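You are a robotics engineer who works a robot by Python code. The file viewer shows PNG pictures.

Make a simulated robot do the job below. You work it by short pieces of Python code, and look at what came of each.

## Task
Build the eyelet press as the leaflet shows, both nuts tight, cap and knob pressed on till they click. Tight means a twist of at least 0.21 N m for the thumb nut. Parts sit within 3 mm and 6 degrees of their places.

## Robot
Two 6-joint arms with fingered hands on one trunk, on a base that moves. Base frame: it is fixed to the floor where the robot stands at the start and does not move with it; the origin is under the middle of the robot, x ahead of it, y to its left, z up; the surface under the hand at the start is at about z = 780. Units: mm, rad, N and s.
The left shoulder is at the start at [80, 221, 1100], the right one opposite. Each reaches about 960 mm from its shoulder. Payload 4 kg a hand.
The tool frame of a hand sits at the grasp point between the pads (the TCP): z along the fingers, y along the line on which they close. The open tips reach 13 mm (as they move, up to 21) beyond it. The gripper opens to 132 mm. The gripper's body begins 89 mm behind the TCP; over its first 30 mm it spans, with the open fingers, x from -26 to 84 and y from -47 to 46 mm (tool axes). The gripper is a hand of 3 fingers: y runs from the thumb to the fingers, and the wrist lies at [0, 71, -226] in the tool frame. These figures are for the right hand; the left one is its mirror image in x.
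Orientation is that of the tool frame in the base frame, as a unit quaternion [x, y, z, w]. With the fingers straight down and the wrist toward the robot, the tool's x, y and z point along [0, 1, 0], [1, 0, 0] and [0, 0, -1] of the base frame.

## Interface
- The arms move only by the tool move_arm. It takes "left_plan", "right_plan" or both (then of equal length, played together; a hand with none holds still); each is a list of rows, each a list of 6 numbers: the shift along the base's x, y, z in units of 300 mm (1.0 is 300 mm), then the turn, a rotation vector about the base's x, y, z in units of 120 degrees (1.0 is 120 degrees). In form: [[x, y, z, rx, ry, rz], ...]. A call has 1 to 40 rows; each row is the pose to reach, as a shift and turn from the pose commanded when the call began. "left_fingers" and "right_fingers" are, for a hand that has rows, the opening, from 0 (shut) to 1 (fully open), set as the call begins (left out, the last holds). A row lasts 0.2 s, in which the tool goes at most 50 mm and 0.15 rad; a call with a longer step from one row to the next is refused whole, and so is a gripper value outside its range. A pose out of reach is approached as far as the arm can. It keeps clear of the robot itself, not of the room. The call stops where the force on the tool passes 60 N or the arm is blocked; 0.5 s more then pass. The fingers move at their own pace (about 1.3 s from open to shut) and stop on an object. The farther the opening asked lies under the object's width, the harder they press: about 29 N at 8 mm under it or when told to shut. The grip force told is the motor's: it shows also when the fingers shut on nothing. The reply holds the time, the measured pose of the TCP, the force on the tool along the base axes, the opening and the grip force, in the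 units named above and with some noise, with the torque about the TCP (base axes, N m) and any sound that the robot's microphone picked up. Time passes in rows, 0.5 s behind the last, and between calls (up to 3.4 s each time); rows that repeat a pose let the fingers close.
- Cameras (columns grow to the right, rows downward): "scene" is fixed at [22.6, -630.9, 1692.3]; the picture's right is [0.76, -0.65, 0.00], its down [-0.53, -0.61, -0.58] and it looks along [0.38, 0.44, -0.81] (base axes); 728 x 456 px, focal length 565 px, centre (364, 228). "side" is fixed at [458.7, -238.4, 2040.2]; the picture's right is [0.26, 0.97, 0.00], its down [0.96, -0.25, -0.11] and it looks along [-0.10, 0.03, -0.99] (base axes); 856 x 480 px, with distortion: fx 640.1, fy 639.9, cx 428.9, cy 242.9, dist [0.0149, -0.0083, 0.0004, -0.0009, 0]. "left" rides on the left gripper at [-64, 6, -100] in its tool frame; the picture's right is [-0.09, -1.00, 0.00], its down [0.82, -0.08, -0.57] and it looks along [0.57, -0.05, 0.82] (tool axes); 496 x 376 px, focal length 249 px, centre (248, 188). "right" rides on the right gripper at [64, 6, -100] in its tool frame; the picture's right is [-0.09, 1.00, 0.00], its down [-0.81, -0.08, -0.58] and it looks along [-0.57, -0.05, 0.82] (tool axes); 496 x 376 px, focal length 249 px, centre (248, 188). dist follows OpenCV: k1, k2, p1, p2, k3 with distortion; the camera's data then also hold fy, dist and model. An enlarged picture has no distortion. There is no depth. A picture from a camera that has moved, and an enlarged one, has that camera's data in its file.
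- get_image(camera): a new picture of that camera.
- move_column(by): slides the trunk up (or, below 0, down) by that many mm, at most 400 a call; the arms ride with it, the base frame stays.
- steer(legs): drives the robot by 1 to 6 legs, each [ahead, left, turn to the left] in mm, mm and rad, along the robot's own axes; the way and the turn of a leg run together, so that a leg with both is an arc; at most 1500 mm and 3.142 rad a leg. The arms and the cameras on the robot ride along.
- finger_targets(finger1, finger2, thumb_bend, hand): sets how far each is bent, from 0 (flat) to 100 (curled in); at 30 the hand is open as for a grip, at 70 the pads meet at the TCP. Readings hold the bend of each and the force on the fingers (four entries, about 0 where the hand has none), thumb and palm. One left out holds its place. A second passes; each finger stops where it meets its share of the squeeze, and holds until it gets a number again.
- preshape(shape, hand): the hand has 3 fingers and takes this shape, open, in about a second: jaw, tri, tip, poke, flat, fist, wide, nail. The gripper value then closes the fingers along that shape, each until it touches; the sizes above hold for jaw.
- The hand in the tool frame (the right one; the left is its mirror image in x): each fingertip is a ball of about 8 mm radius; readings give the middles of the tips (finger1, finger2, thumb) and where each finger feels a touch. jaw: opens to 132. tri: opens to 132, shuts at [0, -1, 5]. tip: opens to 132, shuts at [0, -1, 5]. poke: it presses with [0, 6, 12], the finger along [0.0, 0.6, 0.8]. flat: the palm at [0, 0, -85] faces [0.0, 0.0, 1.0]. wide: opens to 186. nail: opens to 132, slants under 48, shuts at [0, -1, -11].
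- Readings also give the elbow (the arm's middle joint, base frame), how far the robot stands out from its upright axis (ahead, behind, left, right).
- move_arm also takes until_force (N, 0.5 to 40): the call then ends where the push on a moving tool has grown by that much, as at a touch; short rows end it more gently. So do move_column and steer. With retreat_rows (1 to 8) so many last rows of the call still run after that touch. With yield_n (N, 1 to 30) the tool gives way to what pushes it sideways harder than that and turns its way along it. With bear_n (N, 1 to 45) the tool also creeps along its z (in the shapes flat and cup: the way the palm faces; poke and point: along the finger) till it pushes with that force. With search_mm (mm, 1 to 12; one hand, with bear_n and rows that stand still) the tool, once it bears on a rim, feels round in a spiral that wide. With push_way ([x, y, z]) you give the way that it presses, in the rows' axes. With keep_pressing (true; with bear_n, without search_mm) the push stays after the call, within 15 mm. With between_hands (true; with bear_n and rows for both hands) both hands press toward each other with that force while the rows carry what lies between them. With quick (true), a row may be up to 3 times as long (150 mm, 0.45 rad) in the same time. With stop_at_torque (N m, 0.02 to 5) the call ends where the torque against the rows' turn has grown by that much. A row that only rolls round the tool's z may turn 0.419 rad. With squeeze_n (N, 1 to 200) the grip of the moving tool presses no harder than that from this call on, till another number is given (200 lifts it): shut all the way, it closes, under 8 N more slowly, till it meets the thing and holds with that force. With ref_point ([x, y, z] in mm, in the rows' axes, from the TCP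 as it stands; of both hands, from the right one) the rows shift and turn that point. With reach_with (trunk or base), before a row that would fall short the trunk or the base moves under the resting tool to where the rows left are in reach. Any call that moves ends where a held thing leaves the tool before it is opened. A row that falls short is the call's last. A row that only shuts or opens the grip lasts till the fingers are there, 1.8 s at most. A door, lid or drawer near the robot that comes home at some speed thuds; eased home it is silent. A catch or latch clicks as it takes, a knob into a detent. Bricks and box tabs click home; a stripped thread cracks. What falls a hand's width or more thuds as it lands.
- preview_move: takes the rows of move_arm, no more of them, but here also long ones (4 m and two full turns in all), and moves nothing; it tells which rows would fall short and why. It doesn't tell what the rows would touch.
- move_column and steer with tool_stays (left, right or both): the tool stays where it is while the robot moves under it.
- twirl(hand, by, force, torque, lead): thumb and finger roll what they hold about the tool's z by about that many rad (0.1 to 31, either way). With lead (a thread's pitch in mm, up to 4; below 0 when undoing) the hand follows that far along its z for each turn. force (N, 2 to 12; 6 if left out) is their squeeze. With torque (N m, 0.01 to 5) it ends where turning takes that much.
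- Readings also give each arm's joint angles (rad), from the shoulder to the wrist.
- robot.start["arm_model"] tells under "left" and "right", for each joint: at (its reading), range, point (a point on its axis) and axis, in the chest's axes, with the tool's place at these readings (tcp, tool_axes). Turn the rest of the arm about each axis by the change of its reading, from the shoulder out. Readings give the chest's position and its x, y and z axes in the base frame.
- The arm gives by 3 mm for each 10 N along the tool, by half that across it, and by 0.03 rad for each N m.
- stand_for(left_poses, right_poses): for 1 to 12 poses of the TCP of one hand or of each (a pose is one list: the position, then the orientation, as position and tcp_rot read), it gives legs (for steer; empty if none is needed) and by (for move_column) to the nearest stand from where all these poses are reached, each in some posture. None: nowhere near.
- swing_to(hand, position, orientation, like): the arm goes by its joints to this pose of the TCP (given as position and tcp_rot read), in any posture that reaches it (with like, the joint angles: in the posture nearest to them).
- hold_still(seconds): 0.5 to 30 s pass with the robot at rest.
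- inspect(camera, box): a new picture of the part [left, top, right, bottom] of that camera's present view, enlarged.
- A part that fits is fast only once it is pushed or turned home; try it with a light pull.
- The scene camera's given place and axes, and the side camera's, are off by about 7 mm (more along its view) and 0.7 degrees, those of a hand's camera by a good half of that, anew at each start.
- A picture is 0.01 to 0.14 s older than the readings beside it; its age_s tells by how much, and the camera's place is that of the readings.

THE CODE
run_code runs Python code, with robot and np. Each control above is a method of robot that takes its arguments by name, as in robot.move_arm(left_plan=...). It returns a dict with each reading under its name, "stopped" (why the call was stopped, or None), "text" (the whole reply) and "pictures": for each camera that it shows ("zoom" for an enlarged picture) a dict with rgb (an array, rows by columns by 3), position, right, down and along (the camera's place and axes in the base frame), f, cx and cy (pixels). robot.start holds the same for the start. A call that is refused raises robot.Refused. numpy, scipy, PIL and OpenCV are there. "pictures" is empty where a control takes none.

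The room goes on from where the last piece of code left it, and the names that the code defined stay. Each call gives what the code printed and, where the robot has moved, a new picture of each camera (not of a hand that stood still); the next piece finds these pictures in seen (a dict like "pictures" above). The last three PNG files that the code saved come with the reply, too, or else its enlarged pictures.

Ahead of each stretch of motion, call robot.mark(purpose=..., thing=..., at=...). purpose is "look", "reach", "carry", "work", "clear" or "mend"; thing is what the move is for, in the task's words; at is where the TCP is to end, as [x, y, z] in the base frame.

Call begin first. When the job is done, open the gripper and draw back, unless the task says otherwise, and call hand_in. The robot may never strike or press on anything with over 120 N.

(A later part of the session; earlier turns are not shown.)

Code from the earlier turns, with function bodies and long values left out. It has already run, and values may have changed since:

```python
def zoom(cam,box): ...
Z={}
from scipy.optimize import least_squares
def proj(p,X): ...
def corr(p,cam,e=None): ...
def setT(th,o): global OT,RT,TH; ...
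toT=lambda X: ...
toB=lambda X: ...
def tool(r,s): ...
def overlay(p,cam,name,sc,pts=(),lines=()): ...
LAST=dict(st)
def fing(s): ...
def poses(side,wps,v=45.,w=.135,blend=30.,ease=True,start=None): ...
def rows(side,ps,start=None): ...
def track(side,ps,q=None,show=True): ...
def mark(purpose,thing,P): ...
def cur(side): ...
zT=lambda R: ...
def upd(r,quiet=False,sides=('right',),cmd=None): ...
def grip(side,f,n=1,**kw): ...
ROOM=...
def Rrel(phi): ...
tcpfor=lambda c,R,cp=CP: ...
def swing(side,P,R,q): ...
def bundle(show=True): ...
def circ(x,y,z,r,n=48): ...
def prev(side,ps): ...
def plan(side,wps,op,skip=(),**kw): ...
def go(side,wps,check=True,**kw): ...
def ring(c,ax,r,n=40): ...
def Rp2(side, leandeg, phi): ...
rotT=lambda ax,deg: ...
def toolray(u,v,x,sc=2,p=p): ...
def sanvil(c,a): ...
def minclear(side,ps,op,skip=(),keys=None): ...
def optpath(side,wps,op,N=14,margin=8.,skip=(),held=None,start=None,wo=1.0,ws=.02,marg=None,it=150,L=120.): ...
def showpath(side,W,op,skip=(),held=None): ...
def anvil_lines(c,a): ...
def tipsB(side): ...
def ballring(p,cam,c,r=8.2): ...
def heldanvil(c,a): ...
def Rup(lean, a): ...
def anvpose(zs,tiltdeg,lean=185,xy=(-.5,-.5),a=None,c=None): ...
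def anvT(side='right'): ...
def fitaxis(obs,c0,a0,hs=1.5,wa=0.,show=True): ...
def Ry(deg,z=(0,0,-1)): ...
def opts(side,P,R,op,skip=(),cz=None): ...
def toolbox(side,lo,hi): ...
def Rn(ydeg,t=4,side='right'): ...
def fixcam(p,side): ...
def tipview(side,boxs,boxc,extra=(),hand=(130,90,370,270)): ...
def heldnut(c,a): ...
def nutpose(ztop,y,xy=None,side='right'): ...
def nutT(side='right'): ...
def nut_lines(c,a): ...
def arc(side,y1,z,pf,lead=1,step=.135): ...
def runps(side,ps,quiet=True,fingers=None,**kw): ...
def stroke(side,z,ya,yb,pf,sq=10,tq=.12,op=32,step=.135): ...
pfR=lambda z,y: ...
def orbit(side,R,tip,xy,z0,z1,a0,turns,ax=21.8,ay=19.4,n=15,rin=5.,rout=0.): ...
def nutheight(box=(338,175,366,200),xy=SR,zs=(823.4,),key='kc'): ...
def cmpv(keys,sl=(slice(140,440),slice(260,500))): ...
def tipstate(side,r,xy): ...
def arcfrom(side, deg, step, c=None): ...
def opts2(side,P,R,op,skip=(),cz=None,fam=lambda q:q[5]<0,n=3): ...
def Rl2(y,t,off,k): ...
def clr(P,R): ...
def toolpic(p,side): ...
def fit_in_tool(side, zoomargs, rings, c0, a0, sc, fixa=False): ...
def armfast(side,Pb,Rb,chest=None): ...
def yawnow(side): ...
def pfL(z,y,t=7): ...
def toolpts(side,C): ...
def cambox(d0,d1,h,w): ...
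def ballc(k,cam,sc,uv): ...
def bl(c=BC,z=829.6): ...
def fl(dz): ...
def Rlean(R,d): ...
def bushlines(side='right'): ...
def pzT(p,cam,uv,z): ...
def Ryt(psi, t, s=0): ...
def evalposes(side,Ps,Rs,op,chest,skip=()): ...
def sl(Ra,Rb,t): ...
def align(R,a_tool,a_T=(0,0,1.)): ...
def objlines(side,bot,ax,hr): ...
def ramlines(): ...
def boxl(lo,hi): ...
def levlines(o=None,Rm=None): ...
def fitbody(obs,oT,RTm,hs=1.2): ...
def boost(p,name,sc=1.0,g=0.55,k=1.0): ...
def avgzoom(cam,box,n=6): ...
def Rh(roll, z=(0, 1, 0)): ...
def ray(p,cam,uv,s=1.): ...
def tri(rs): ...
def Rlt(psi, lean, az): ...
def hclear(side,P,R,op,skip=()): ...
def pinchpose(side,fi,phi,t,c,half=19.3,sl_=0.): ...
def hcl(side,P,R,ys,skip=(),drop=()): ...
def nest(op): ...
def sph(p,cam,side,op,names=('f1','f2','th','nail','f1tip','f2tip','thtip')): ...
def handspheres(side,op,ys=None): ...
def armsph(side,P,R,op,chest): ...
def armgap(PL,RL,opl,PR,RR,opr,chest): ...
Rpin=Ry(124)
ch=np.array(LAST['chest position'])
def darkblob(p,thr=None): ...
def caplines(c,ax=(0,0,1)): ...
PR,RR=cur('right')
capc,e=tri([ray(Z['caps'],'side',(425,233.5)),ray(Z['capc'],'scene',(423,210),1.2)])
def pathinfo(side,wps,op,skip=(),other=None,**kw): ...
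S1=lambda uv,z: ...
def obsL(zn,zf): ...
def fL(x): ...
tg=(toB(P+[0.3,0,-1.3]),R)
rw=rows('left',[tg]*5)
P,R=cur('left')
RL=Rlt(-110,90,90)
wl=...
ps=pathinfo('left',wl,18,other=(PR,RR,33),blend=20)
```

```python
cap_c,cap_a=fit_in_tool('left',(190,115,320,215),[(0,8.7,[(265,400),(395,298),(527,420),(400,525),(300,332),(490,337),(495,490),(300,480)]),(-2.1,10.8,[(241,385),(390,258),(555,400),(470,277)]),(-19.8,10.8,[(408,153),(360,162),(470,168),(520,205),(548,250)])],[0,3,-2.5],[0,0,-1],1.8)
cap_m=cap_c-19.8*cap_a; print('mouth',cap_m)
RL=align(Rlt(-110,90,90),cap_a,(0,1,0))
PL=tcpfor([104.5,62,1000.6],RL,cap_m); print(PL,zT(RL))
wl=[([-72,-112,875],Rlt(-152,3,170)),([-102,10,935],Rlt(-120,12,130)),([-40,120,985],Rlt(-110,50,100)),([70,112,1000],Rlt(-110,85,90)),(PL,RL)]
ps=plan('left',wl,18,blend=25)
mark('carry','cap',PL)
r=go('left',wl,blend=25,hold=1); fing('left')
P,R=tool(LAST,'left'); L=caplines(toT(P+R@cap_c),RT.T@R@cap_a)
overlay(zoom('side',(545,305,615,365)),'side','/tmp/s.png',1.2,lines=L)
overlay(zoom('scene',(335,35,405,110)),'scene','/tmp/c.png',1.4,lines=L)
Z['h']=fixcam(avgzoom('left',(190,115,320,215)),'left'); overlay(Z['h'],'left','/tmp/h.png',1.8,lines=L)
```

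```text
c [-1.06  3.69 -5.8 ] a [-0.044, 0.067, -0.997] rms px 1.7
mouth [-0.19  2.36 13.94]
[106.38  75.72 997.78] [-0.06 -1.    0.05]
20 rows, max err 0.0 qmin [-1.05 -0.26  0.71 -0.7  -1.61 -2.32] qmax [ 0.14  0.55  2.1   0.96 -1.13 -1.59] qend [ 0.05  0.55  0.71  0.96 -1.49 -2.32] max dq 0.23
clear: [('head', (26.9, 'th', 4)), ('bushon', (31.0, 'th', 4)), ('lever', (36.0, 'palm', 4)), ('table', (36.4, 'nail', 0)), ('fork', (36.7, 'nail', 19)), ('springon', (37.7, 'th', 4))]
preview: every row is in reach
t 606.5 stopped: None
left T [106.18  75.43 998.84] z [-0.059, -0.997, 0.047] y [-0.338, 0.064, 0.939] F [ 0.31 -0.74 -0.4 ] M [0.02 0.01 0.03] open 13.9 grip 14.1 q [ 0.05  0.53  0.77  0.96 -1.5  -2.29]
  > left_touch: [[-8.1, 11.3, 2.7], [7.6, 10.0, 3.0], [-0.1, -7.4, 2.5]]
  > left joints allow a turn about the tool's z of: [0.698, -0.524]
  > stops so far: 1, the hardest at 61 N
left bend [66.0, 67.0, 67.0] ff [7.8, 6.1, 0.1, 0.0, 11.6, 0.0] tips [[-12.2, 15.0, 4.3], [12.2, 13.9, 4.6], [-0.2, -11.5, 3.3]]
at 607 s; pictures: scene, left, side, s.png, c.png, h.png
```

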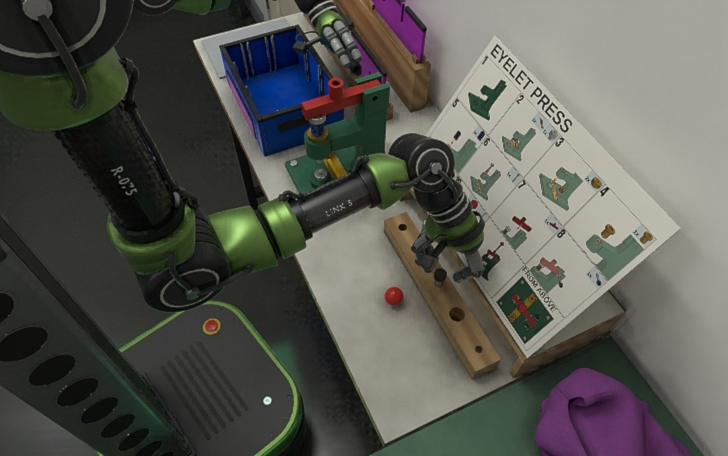

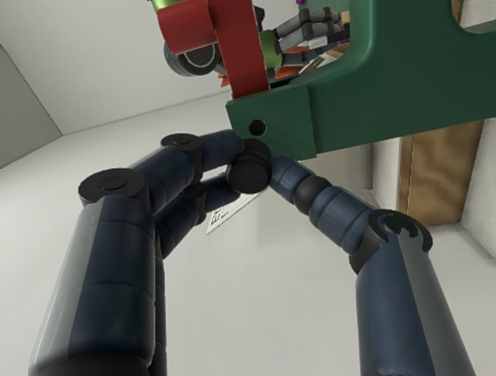

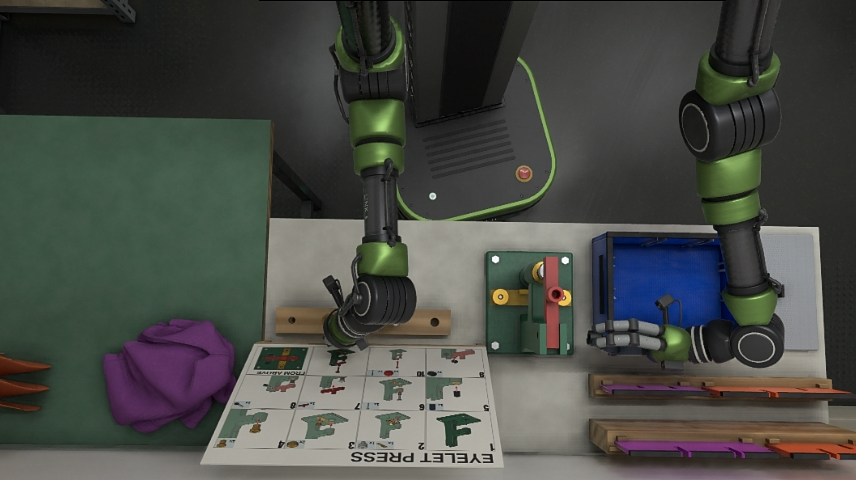

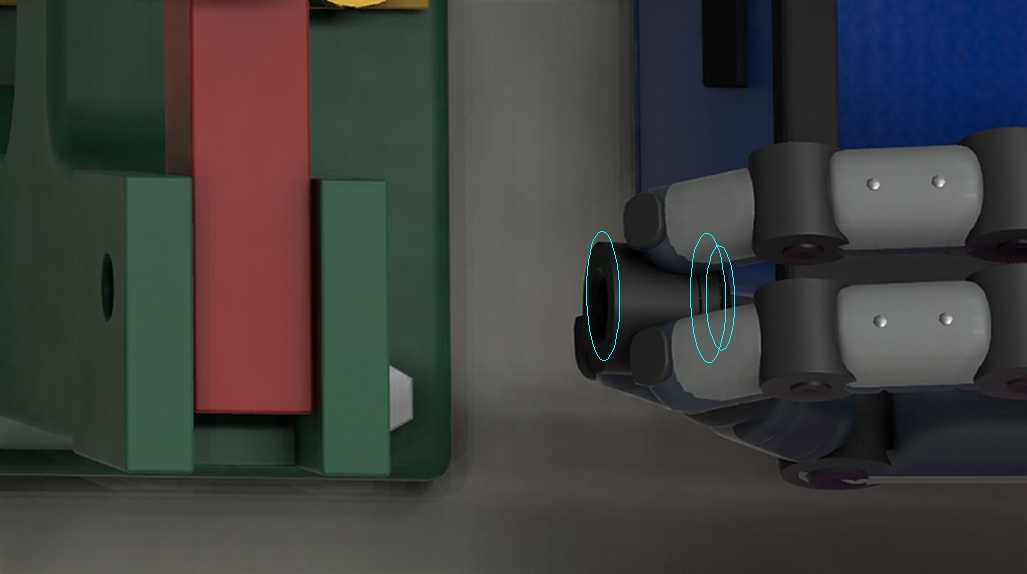

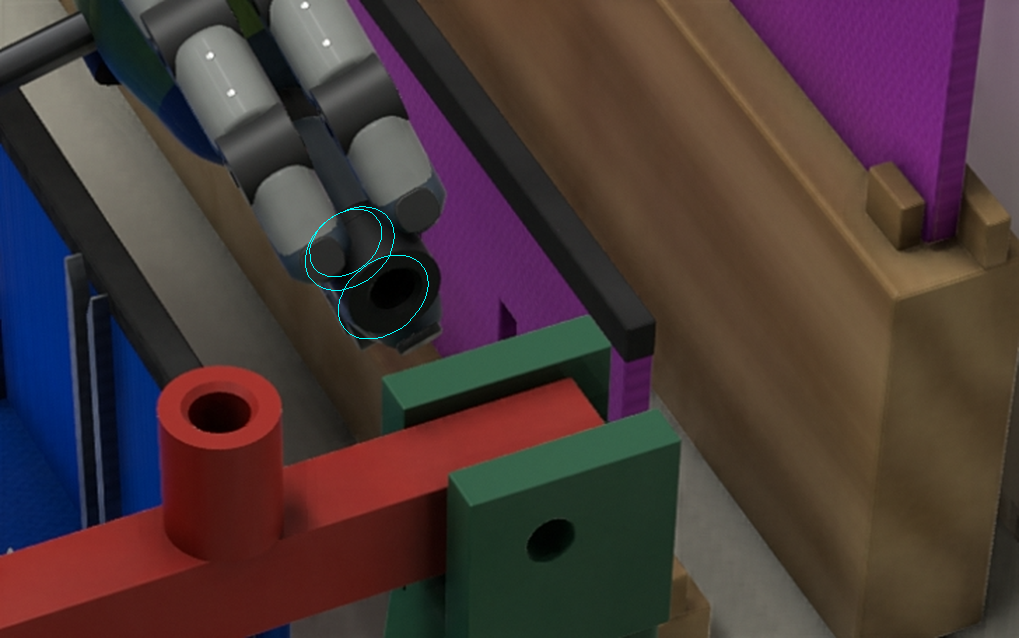

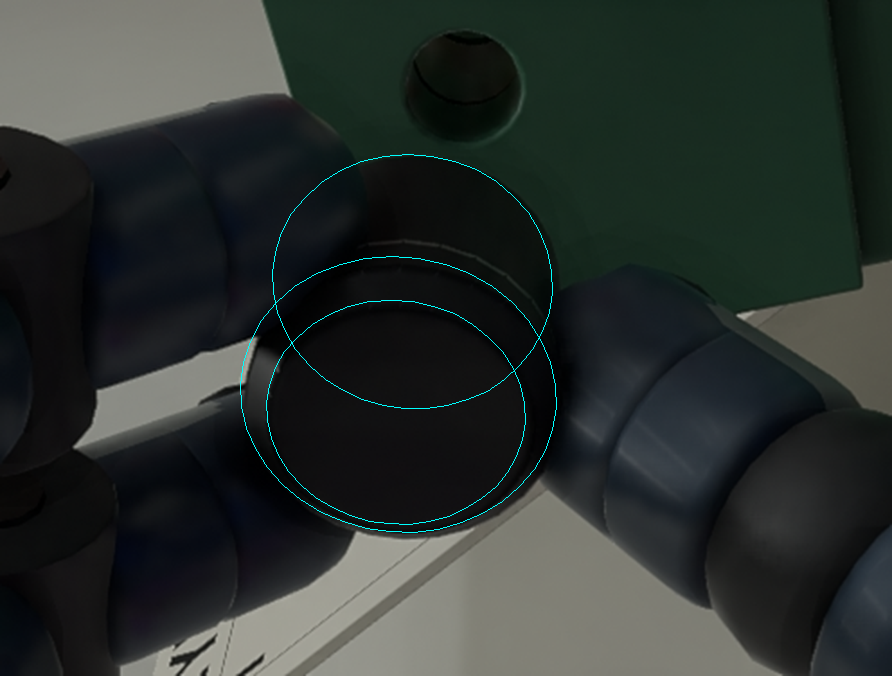

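```python
Ppin=tcpfor([91,-319.6,851.6],Rpin,np.array([0,2.0,4.0]))
mark('reach','pin',Ppin)
r=go('right',[(Ppin,Rpin)],v=10,until_force=4)
pl=[circ(91,-319.5,857.9,9.6),circ(91,-319.5,856.4,11),circ(91,-319.5,845.5,11)]
tipview('right',None,(415,250,465,300),pl,hand=(175,110,315,220))
P,R=cur('right'); print('pin top in tool',R.T@(toB([91,-319.5,857.9])-toB(P)))
p=avgzoom('left',(236,112,280,145),10); boost(p,'/tmp/vs.png',1.8,k=4,g=.7)
```

```text
t 608.8 stopped: None
right T [  90.97 -320.69  853.51] z [-0.004, -0.0, -1.0] y [-0.564, 0.826, 0.002] F [-0.11 -0.34  0.4 ] M [-0.02 -0.03  0.02] open 32.8 grip 0.0 q [ 0.19 -0.08  1.66 -0.63 -1.25 -1.99]
  > right joints allow a turn about the tool's z of: [1.222, -0.698]
  > stops so far: 1, the hardest at 61 N
pin top in tool [-0.28  1.7  -3.03]
at 609 s; pictures: scene, right, side, vc.png, vh.png, vs.png
```

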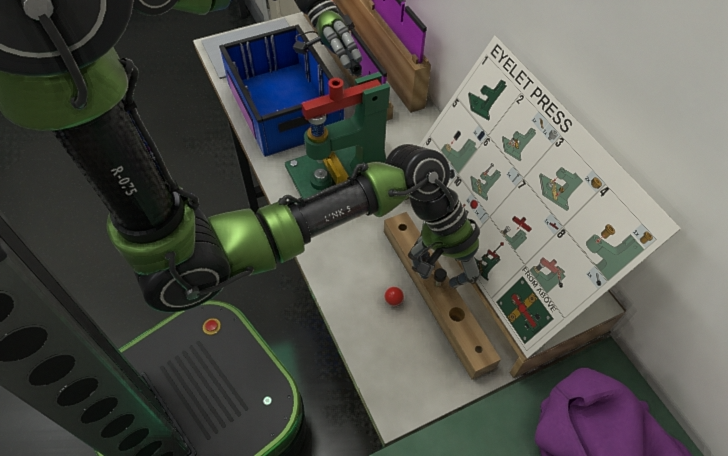

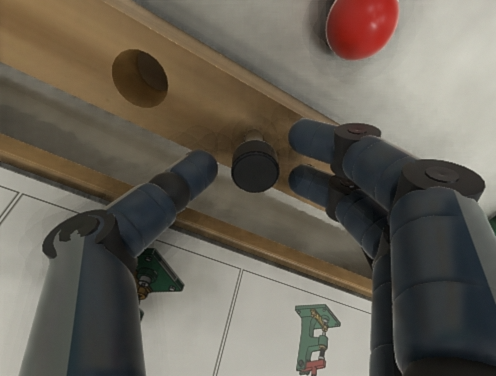

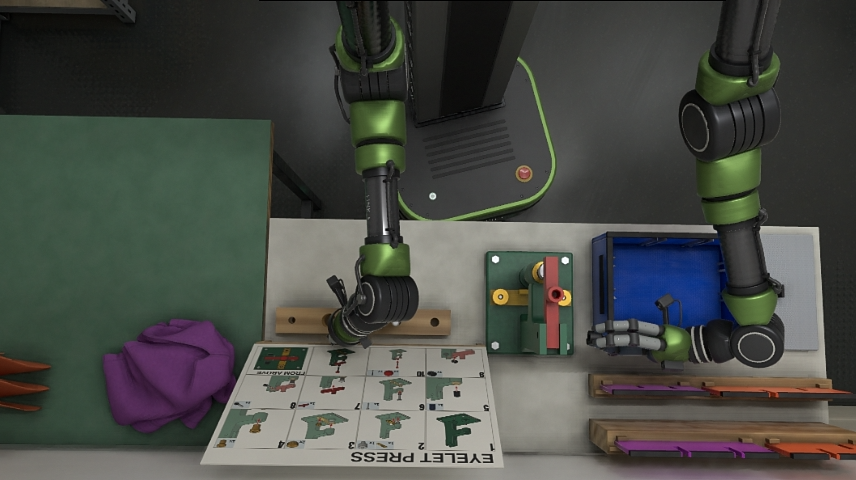

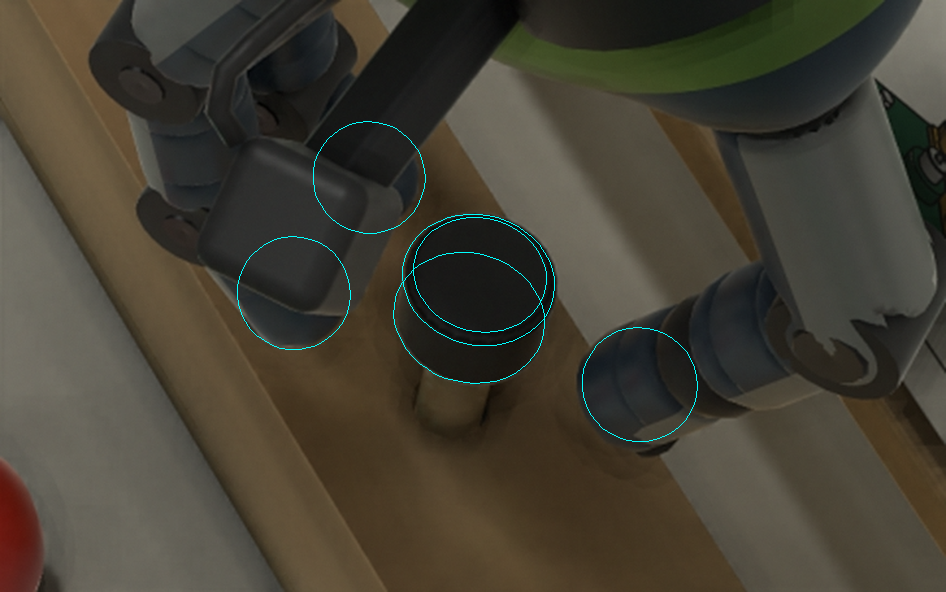

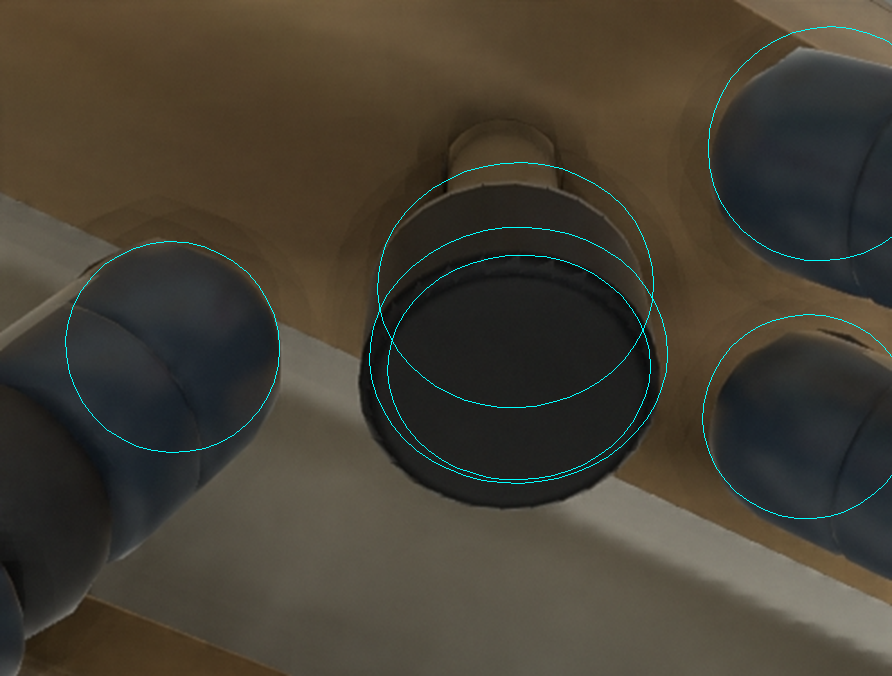

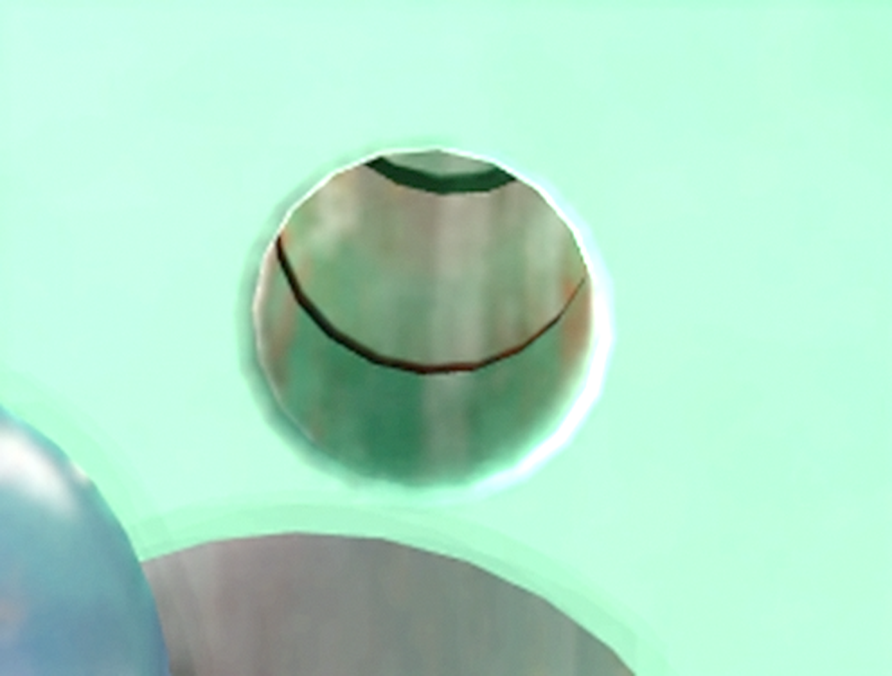

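```python
r=grip('right',0,n=4,squeeze_n=18)
tipview('right',None,(415,250,465,300),pl,hand=(175,110,315,220))
```

```text
t 610.8 stopped: None
right T [  91.14 -320.55  853.11] z [-0.003, 0.001, -1.0] y [-0.564, 0.826, 0.002] F [-0.69  0.64 -0.1 ] M [ 0.03  0.03 -0.01] open 13.2 grip 18.0 q [ 0.19 -0.08  1.66 -0.62 -1.25 -1.99]
  > right_mean force: [-0.06, 0.11, 0.13]
  > right_touch: [[8.3, 11.2, 4.8], [-7.5, 10.8, 4.8], [1.0, -7.6, 3.9]]
  > right joints allow a turn about the tool's z of: [1.222, -0.698]
  > stops so far: 1, the hardest at 61 N
right bend [66.0, 66.0, 66.0] ff [9.1, 9.1, 0.0, 0.0, 15.5, 0.0] tips [[12.2, 15.7, 5.3], [-11.6, 15.4, 5.2], [0.7, -13.1, 2.1]]
at 611 s; pictures: scene, right, side, vc.png, vh.png
```

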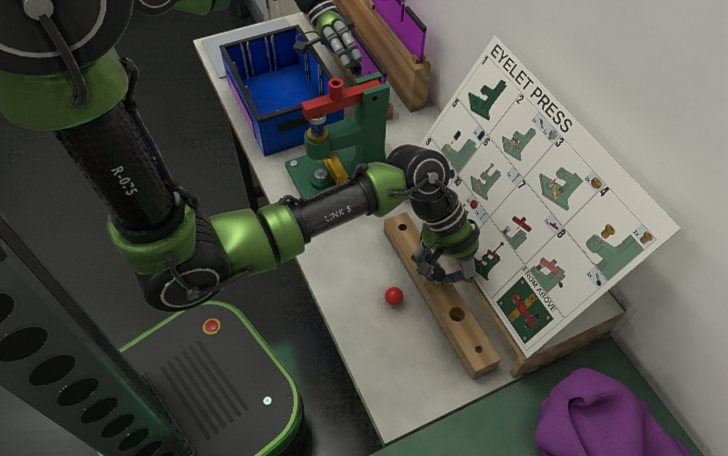

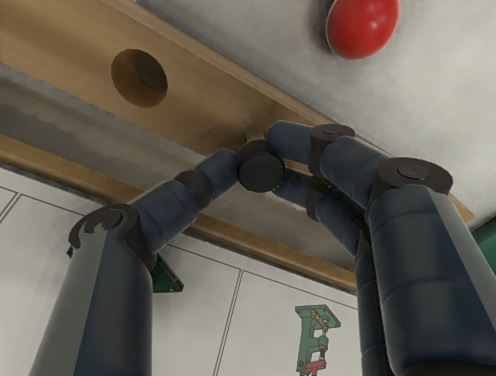

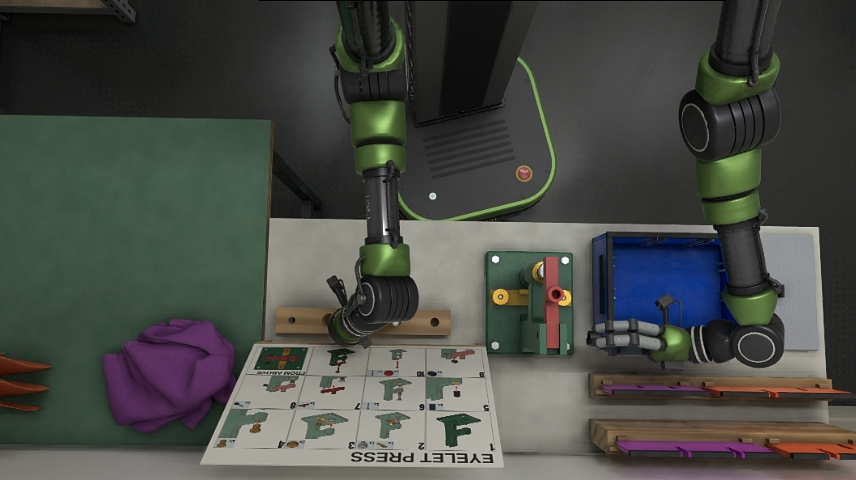

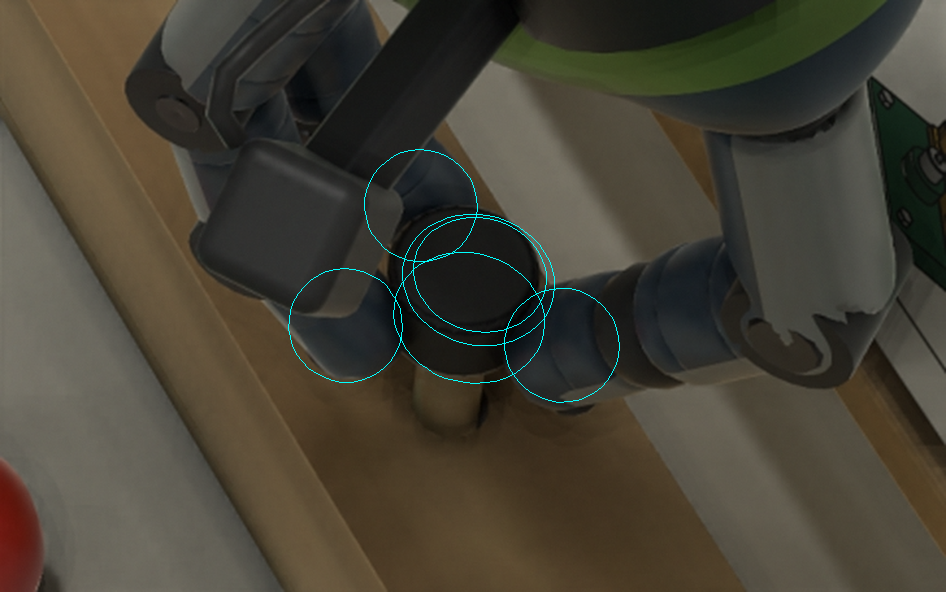

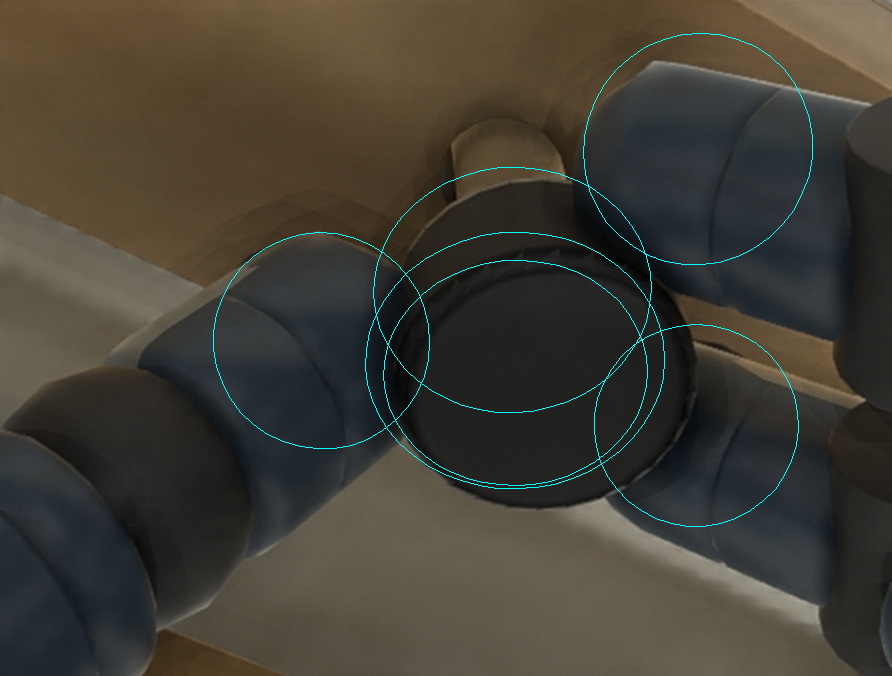

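```python
P,R=cur('right'); yv=RT.T@R[:,1]
mark('carry','pin',[104.5,-100,1000])
r=go('right',[(P+[0,0,50]+yv*1.0,None)],v=11); fing('right')
Z['c']=avgzoom('scene',(405,235,475,300)); boost(Z['c'],'/tmp/c.png',1.7,g=.7)
Z['h']=fixcam(avgzoom('right',(190,100,320,200)),'right'); boost(Z['h'],'/tmp/h.png',1.8,k=1.4,g=.7)
```

```text
t 612.6 stopped: None
right T [  90.7  -320.74  905.38] z [-0.002, -0.002, -1.0] y [-0.564, 0.826, 0.0] F [ 0.05  0.95 -0.4 ] M [-0.    0.01  0.01] open 13.2 grip 17.8 q [ 0.19 -0.09  1.81 -0.6  -1.37 -2.08]
  > right_touch: [[7.9, 11.0, 5.4], [-7.9, 10.6, 4.8], [-0.2, -6.9, 3.2]]
  > right joints allow a turn about the tool's z of: [1.047, -0.698]
  > stops so far: 1, the hardest at 61 N
right bend [66.0, 66.0, 66.0] ff [9.4, 9.5, 0.0, 0.0, 16.0, 0.0] tips [[12.2, 15.7, 5.3], [-11.6, 15.4, 5.2], [0.7, -13.1, 2.1]]
at 613 s; pictures: scene, right, side, c.png, h.png
```

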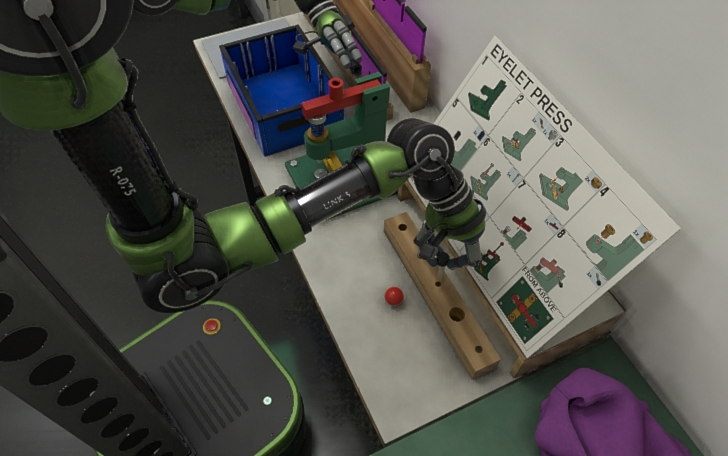

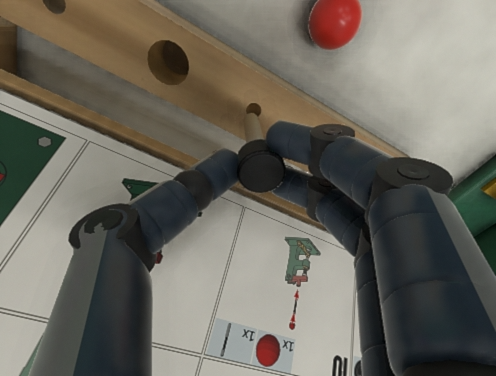

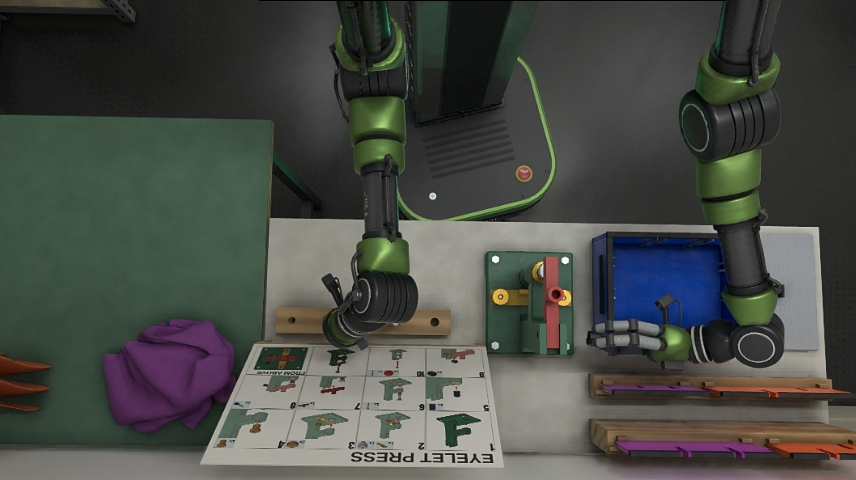

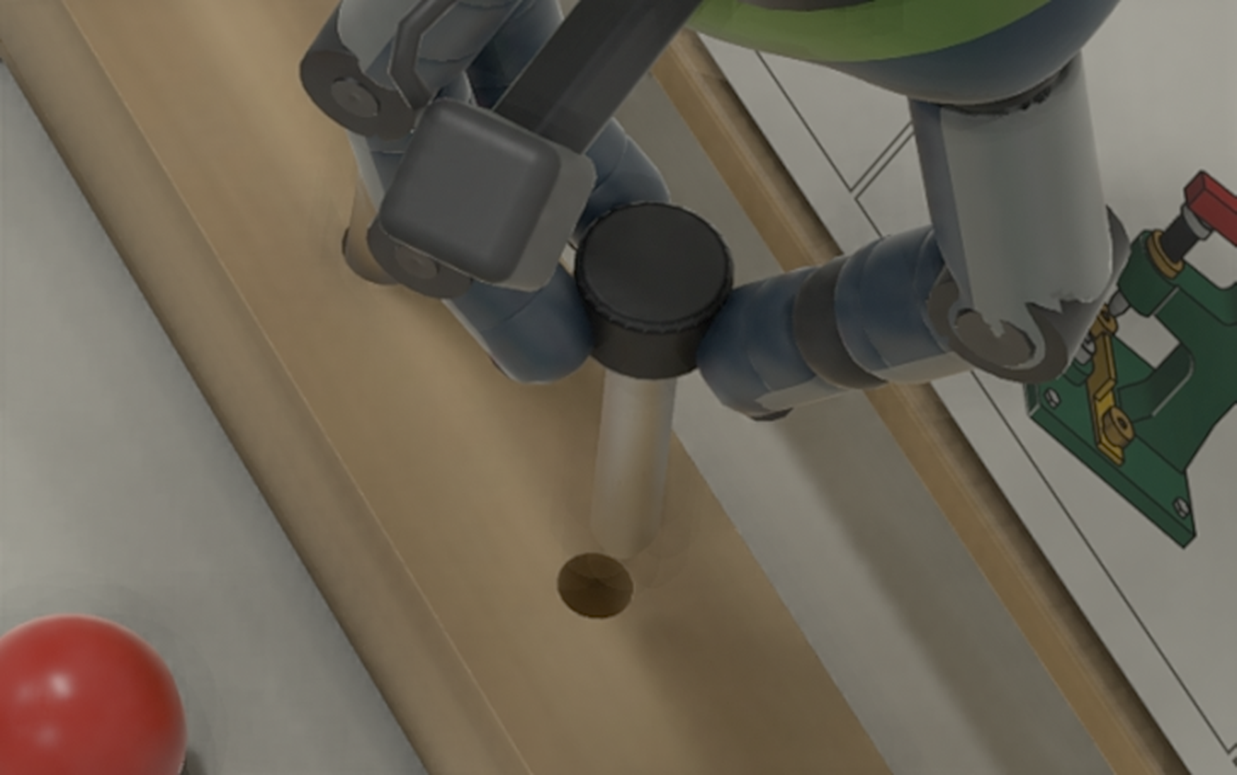

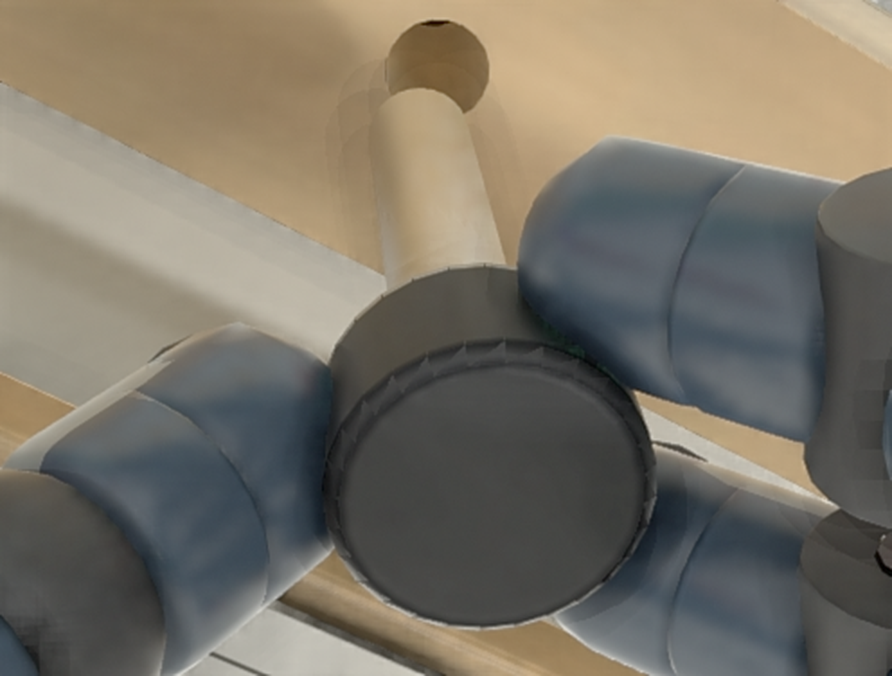

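```python
def fitcyl(rings,sils,c0,a0,free=(),hs=1.5,wa=0.,par=None,show=True):
    """rings: (key,cam,sc,h,r,[uv]); sils: (key,cam,sc,r,[uv]); h or r may be a name in par (free ones are fitted)"""
    par=dict(par or {}); a0=np.array(a0,float);a0/=np.linalg.norm(a0); e1=np.cross(a0,[.3,.5,.2]); e1/=np.linalg.norm(e1); e2=np.cross(a0,e1)
    def un(x):
        a=a0+e1*x[3]+e2*x[4]; p=dict(par)
        for i,k in enumerate(free): p[k]=par[k]+x[11+i]
        return np.array(c0,float)+x[:3],a/np.linalg.norm(a),p
    def f(x):
        c,a,p=un(x); g=lambda v:p[v] if isinstance(v,str) else v; sh=lambda cam:x[5:8] if cam=='right' else x[8:11] if cam=='left' else 0
        o=list(x[5:11]/hs*.3)+list(x[3:5]*wa)+list(x[11:]*.02)
        for k,cam,sc,h,r,uv in rings:
            q=corr(Z[k],cam); cc=c+a*g(h)+sh(cam); mm=np.linalg.norm(toB(cc)-np.array(q['position']))/q['f']/sc
            U=(proj(q,ring(cc,a,max(g(r),1e-4),n=1440))+.5)*sc-.5
            for pt in uv:
                if g(r)==0: o+=list((U[0]-pt)*mm)
                else: o.append(np.linalg.norm(U-pt,axis=1).min()*mm)
        for k,cam,sc,r,uv in sils:
            for pt in uv:
                oo,d=ray(Z[k],cam,pt,sc); n=np.cross(d,a); o.append(abs((c+sh(cam)-oo)@n)/np.linalg.norm(n)-g(r))
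        return np.array(o)
    s=least_squares(f,np.zeros(11+len(free)),x_scale=[1,1,1,.05,.05]+[1]*(6+len(free)),diff_step=None,loss='soft_l1',f_scale=.4); c,a,p=un(s.x); n0=8+len(free)
    if show: print('c',c,'a',a.round(3).tolist(),{k:round(float(v),2) for k,v in p.items()},'shifts',s.x[5:11].round(1),'rms',np.sqrt((s.fun[n0:]**2).mean()).round(2),'max',np.abs(s.fun[n0:]).max().round(2))
    return c,a,p
c,a,p=fitcyl([('c','scene',1.7,0,0,[(655,263)]),('c','scene',1.7,'L',4.3,[(627,559)]),('c','scene',1.7,'H',11,[(648,378)]),('h','right',1.8,0,'rt',[(342,505),(495,365),(645,490),(490,622)]),('h','right',1.8,'H',11,[(470,265),(390,293)]),('h','right',1.8,'L',4.3,[(420,88)])],
 [('c','scene',1.7,'r',[(607,380),(592,520),(677,385),(662,530)]),('h','right',1.8,'r',[(385,280),(372,130),(503,262),(466,115)])],[89,-317.5,908],[-.04,.06,1],free=('L','r','rt','H'),par=dict(L=-72,r=5,rt=10,H=-12.5))
P,R=tool(LAST,'right'); pin_c=R.T@(toB(c)-P); pin_a=R.T@RT@a; pinL=-p['L']; print(pin_c,pin_a)
def pinlines(c,a): return [ring(c,a,10),ring(c-1.3*a,a,11),ring(c-12.5*a,a,11),ring(c-(pinL-1)*a,a,5),ring(c-30*a,a,5),toB(np.array([c,c-pinL*a]))]
overlay(Z['c'],'scene','/tmp/c.png',1.7,lines=pinlines(c,a)); overlay(Z['h'],'right','/tmp/h.png',1.8,lines=pinlines(c,a))
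```

```text
c [  89.38 -317.86  908.76] a [-0.045, 0.054, 0.998] {'L': -71.36, 'r': 4.95, 'rt': 9.95, 'H': -12.48} shifts [ 0.1  1.4  0.7  0.  -0.  -0. ] rms 0.15 max 0.39
[-0.13  2.85 -4.11] [ 0.01  0.07 -1.  ]
at 613 s; pictures: c.png, h.png
```

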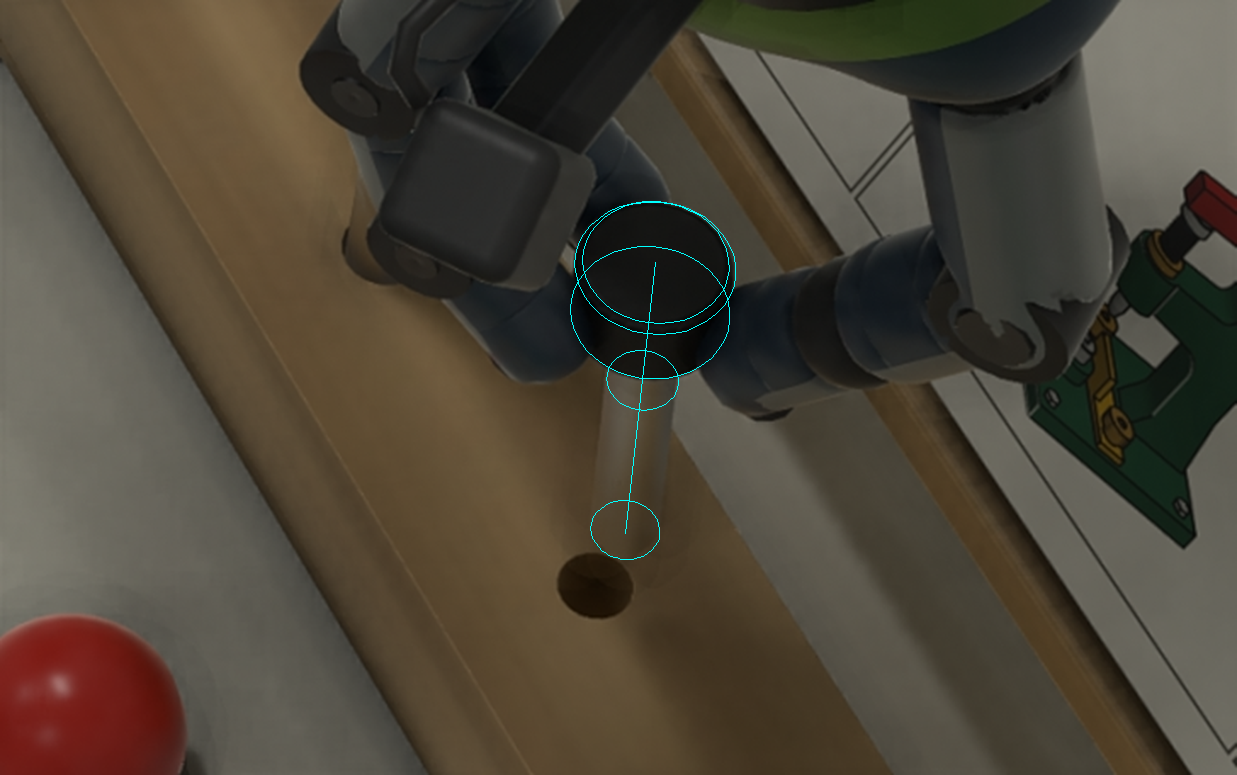

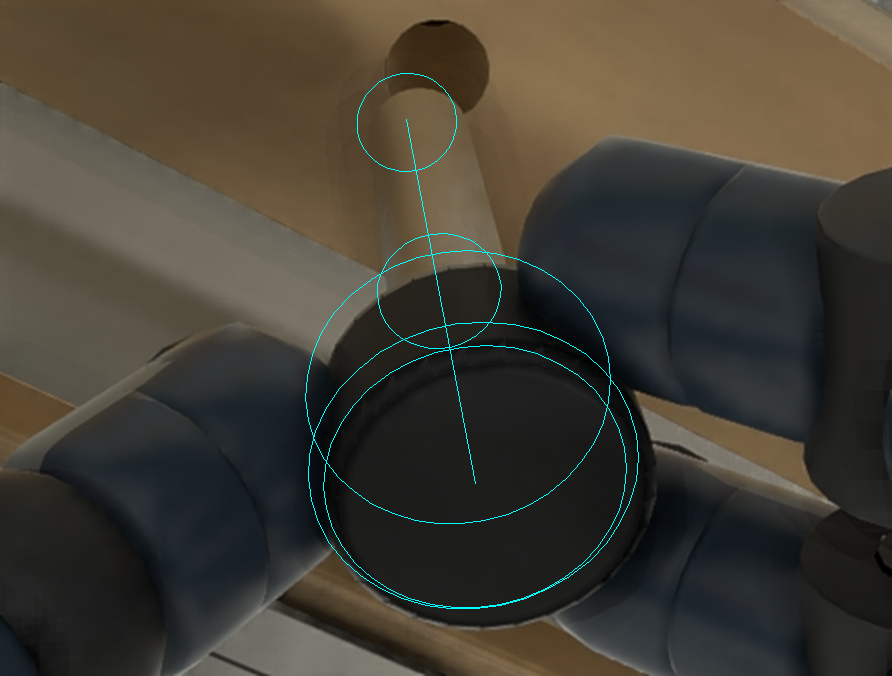

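```python
del ROOM['pin']
RP=align(Rlt(110,90,-90),pin_a,(0,-1,0)); pin_t=pin_c-pinL*pin_a
PP=tcpfor([104.5,-31,1001.2],RP,pin_t); print(PP,zT(RP),RT.T@RP[:,1])
P,R=cur('right')
wr=[([88,-325,965],Rlt(122,8,-90)),([88,-270,1015],Rlt(116,45,-90)),([100,-170,1010],Rlt(111,80,-90)),(PP+[0,-22,0],RP),(PP,RP)]
ps=plan('right',wr,16,blend=20)
pp=np.array([[toT(p+R_@(pin_c-s_*pin_a)) for s_ in(20,40,55,pinL)] for p,R_ in ps]).reshape(-1,3); print(sorted([(round(float(f(pp).min()-5),1),k) for k,f in ROOM.items()])[:3])
```

```text
[105.21 -98.06 998.74] [-0.03  1.    0.06] [-0.34 -0.07  0.94]
15 rows, max err 0.0 qmin [ 0.22 -0.08  1.44 -0.55 -1.72 -2.19] qmax [ 0.54  0.04  2.    0.99 -1.4  -1.97] qend [ 0.37  0.04  1.44  0.99 -1.4  -2.  ] max dq 0.13
clear: [('rod', (22.2, 'f2', 0)), ('leaf', (41.7, 'palm', 14)), ('rail', (50.5, 'nail', 0)), ('fork', (59.2, 'nail', 14)), ('col', (62.0, 'nail', 14)), ('lever', (71.8, 'nail', 14))]
preview: every row is in reach
[(4.0, 'fork'), (5.9, 'rod'), (16.5, 'lever')]
at 613 s; pictures: scene, side
```

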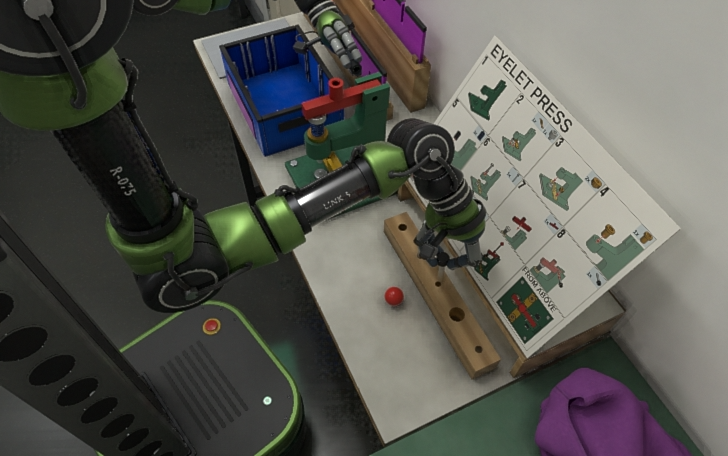

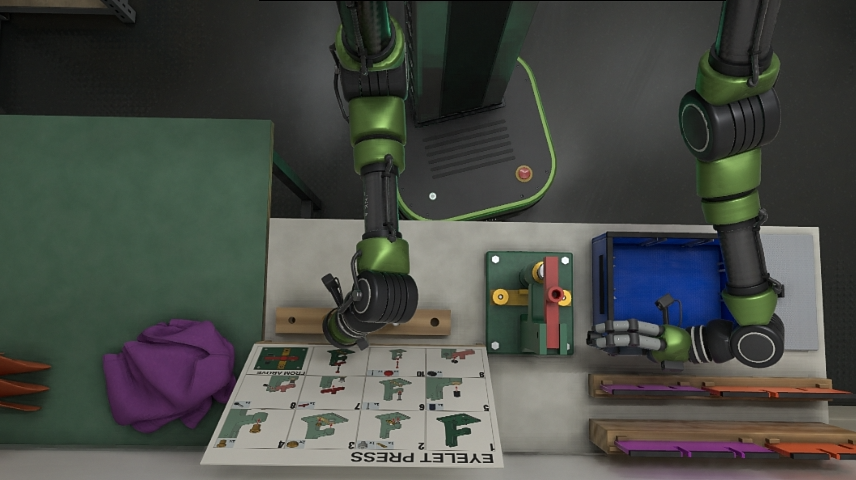

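```python
wr=[([82,-335,985],Rlt(122,10,-90)),([80,-285,1030],Rlt(116,48,-90)),([98,-172,1014],Rlt(111,80,-90)),(PP+[0,-22,0],RP),(PP,RP)]
ps=plan('right',wr,16,blend=20)
ps_=poses('right',wr,v=10,w=.03,blend=20)
pp=np.array([[toT(p+R_@(pin_c-s_*pin_a)) for s_ in(20,40,55,pinL)] for p,R_ in ps_]).reshape(-1,3); o=sorted([(round(float(f(pp).min()-5),1),k) for k,f in ROOM.items()])[:3]; print(o)
assert dict((k,v) for v,k in o).get('rod',99)>15
r=go('right',wr,blend=20,hold=2); fing('right')
P,R=tool(LAST,'right'); c=toT(P+R@pin_c); a=RT.T@R@pin_a; HOLE=[ring(np.array([104.55,-21.5,1000.6]),[0,1,0],5.5)]
Z['s']=avgzoom('side',(490,312,560,355)); overlay(Z['s'],'side','/tmp/s.png',1.5,lines=pinlines(c,a)+HOLE)
Z['c']=avgzoom('scene',(365,85,425,150)); overlay(Z['c'],'scene','/tmp/c.png',1.7,lines=pinlines(c,a)+HOLE)
Z['h']=fixcam(avgzoom('right',(190,85,320,200)),'right'); overlay(Z['h'],'right','/tmp/h.png',2,lines=pinlines(c,a)+HOLE)
```

```text
15 rows, max err 0.0 qmin [ 0.22 -0.08  1.44 -0.55 -1.77 -2.25] qmax [ 0.6   0.04  2.05  0.99 -1.4  -1.97] qend [ 0.37  0.04  1.44  0.99 -1.4  -2.  ] max dq 0.13
clear: [('rod', (24.2, 'f2', 0)), ('leaf', (41.7, 'palm', 14)), ('rail', (51.1, 'nail', 0)), ('fork', (59.2, 'nail', 14)), ('col', (62.0, 'nail', 14)), ('lever', (71.8, 'nail', 14))]
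preview: every row is in reach
[(4.0, 'fork'), (16.5, 'lever'), (16.6, 'rack')]
t 616.2 stopped: None
right T [106.12 -97.08 998.4 ] z [-0.03, 0.998, 0.063] y [-0.339, -0.07, 0.938] F [ 0.62 -0.76 -0.6 ] M [-0.   -0.03  0.01] open 13.7 grip 18.0 q [ 0.37  0.04  1.45  0.99 -1.41 -1.99]
  > right_mean force: [0.42, 0.3, -0.64]
  > right_touch: [[8.1, 11.5, 5.2], [-8.2, 11.2, 5.3], [-1.0, -8.6, 4.8]]
  > right joints allow a turn about the tool's z of: [1.047, -0.873]
  > stops so far: 1, the hardest at 61 N
right bend [66.0, 66.0, 66.0] ff [10.9, 10.8, 0.1, 0.0, 17.7, 0.0] tips [[11.7, 14.1, 5.1], [-11.6, 13.5, 5.0], [-1.2, -13.7, 3.2]]
at 616 s; pictures: scene, right, side, s.png, c.png, h.png
```

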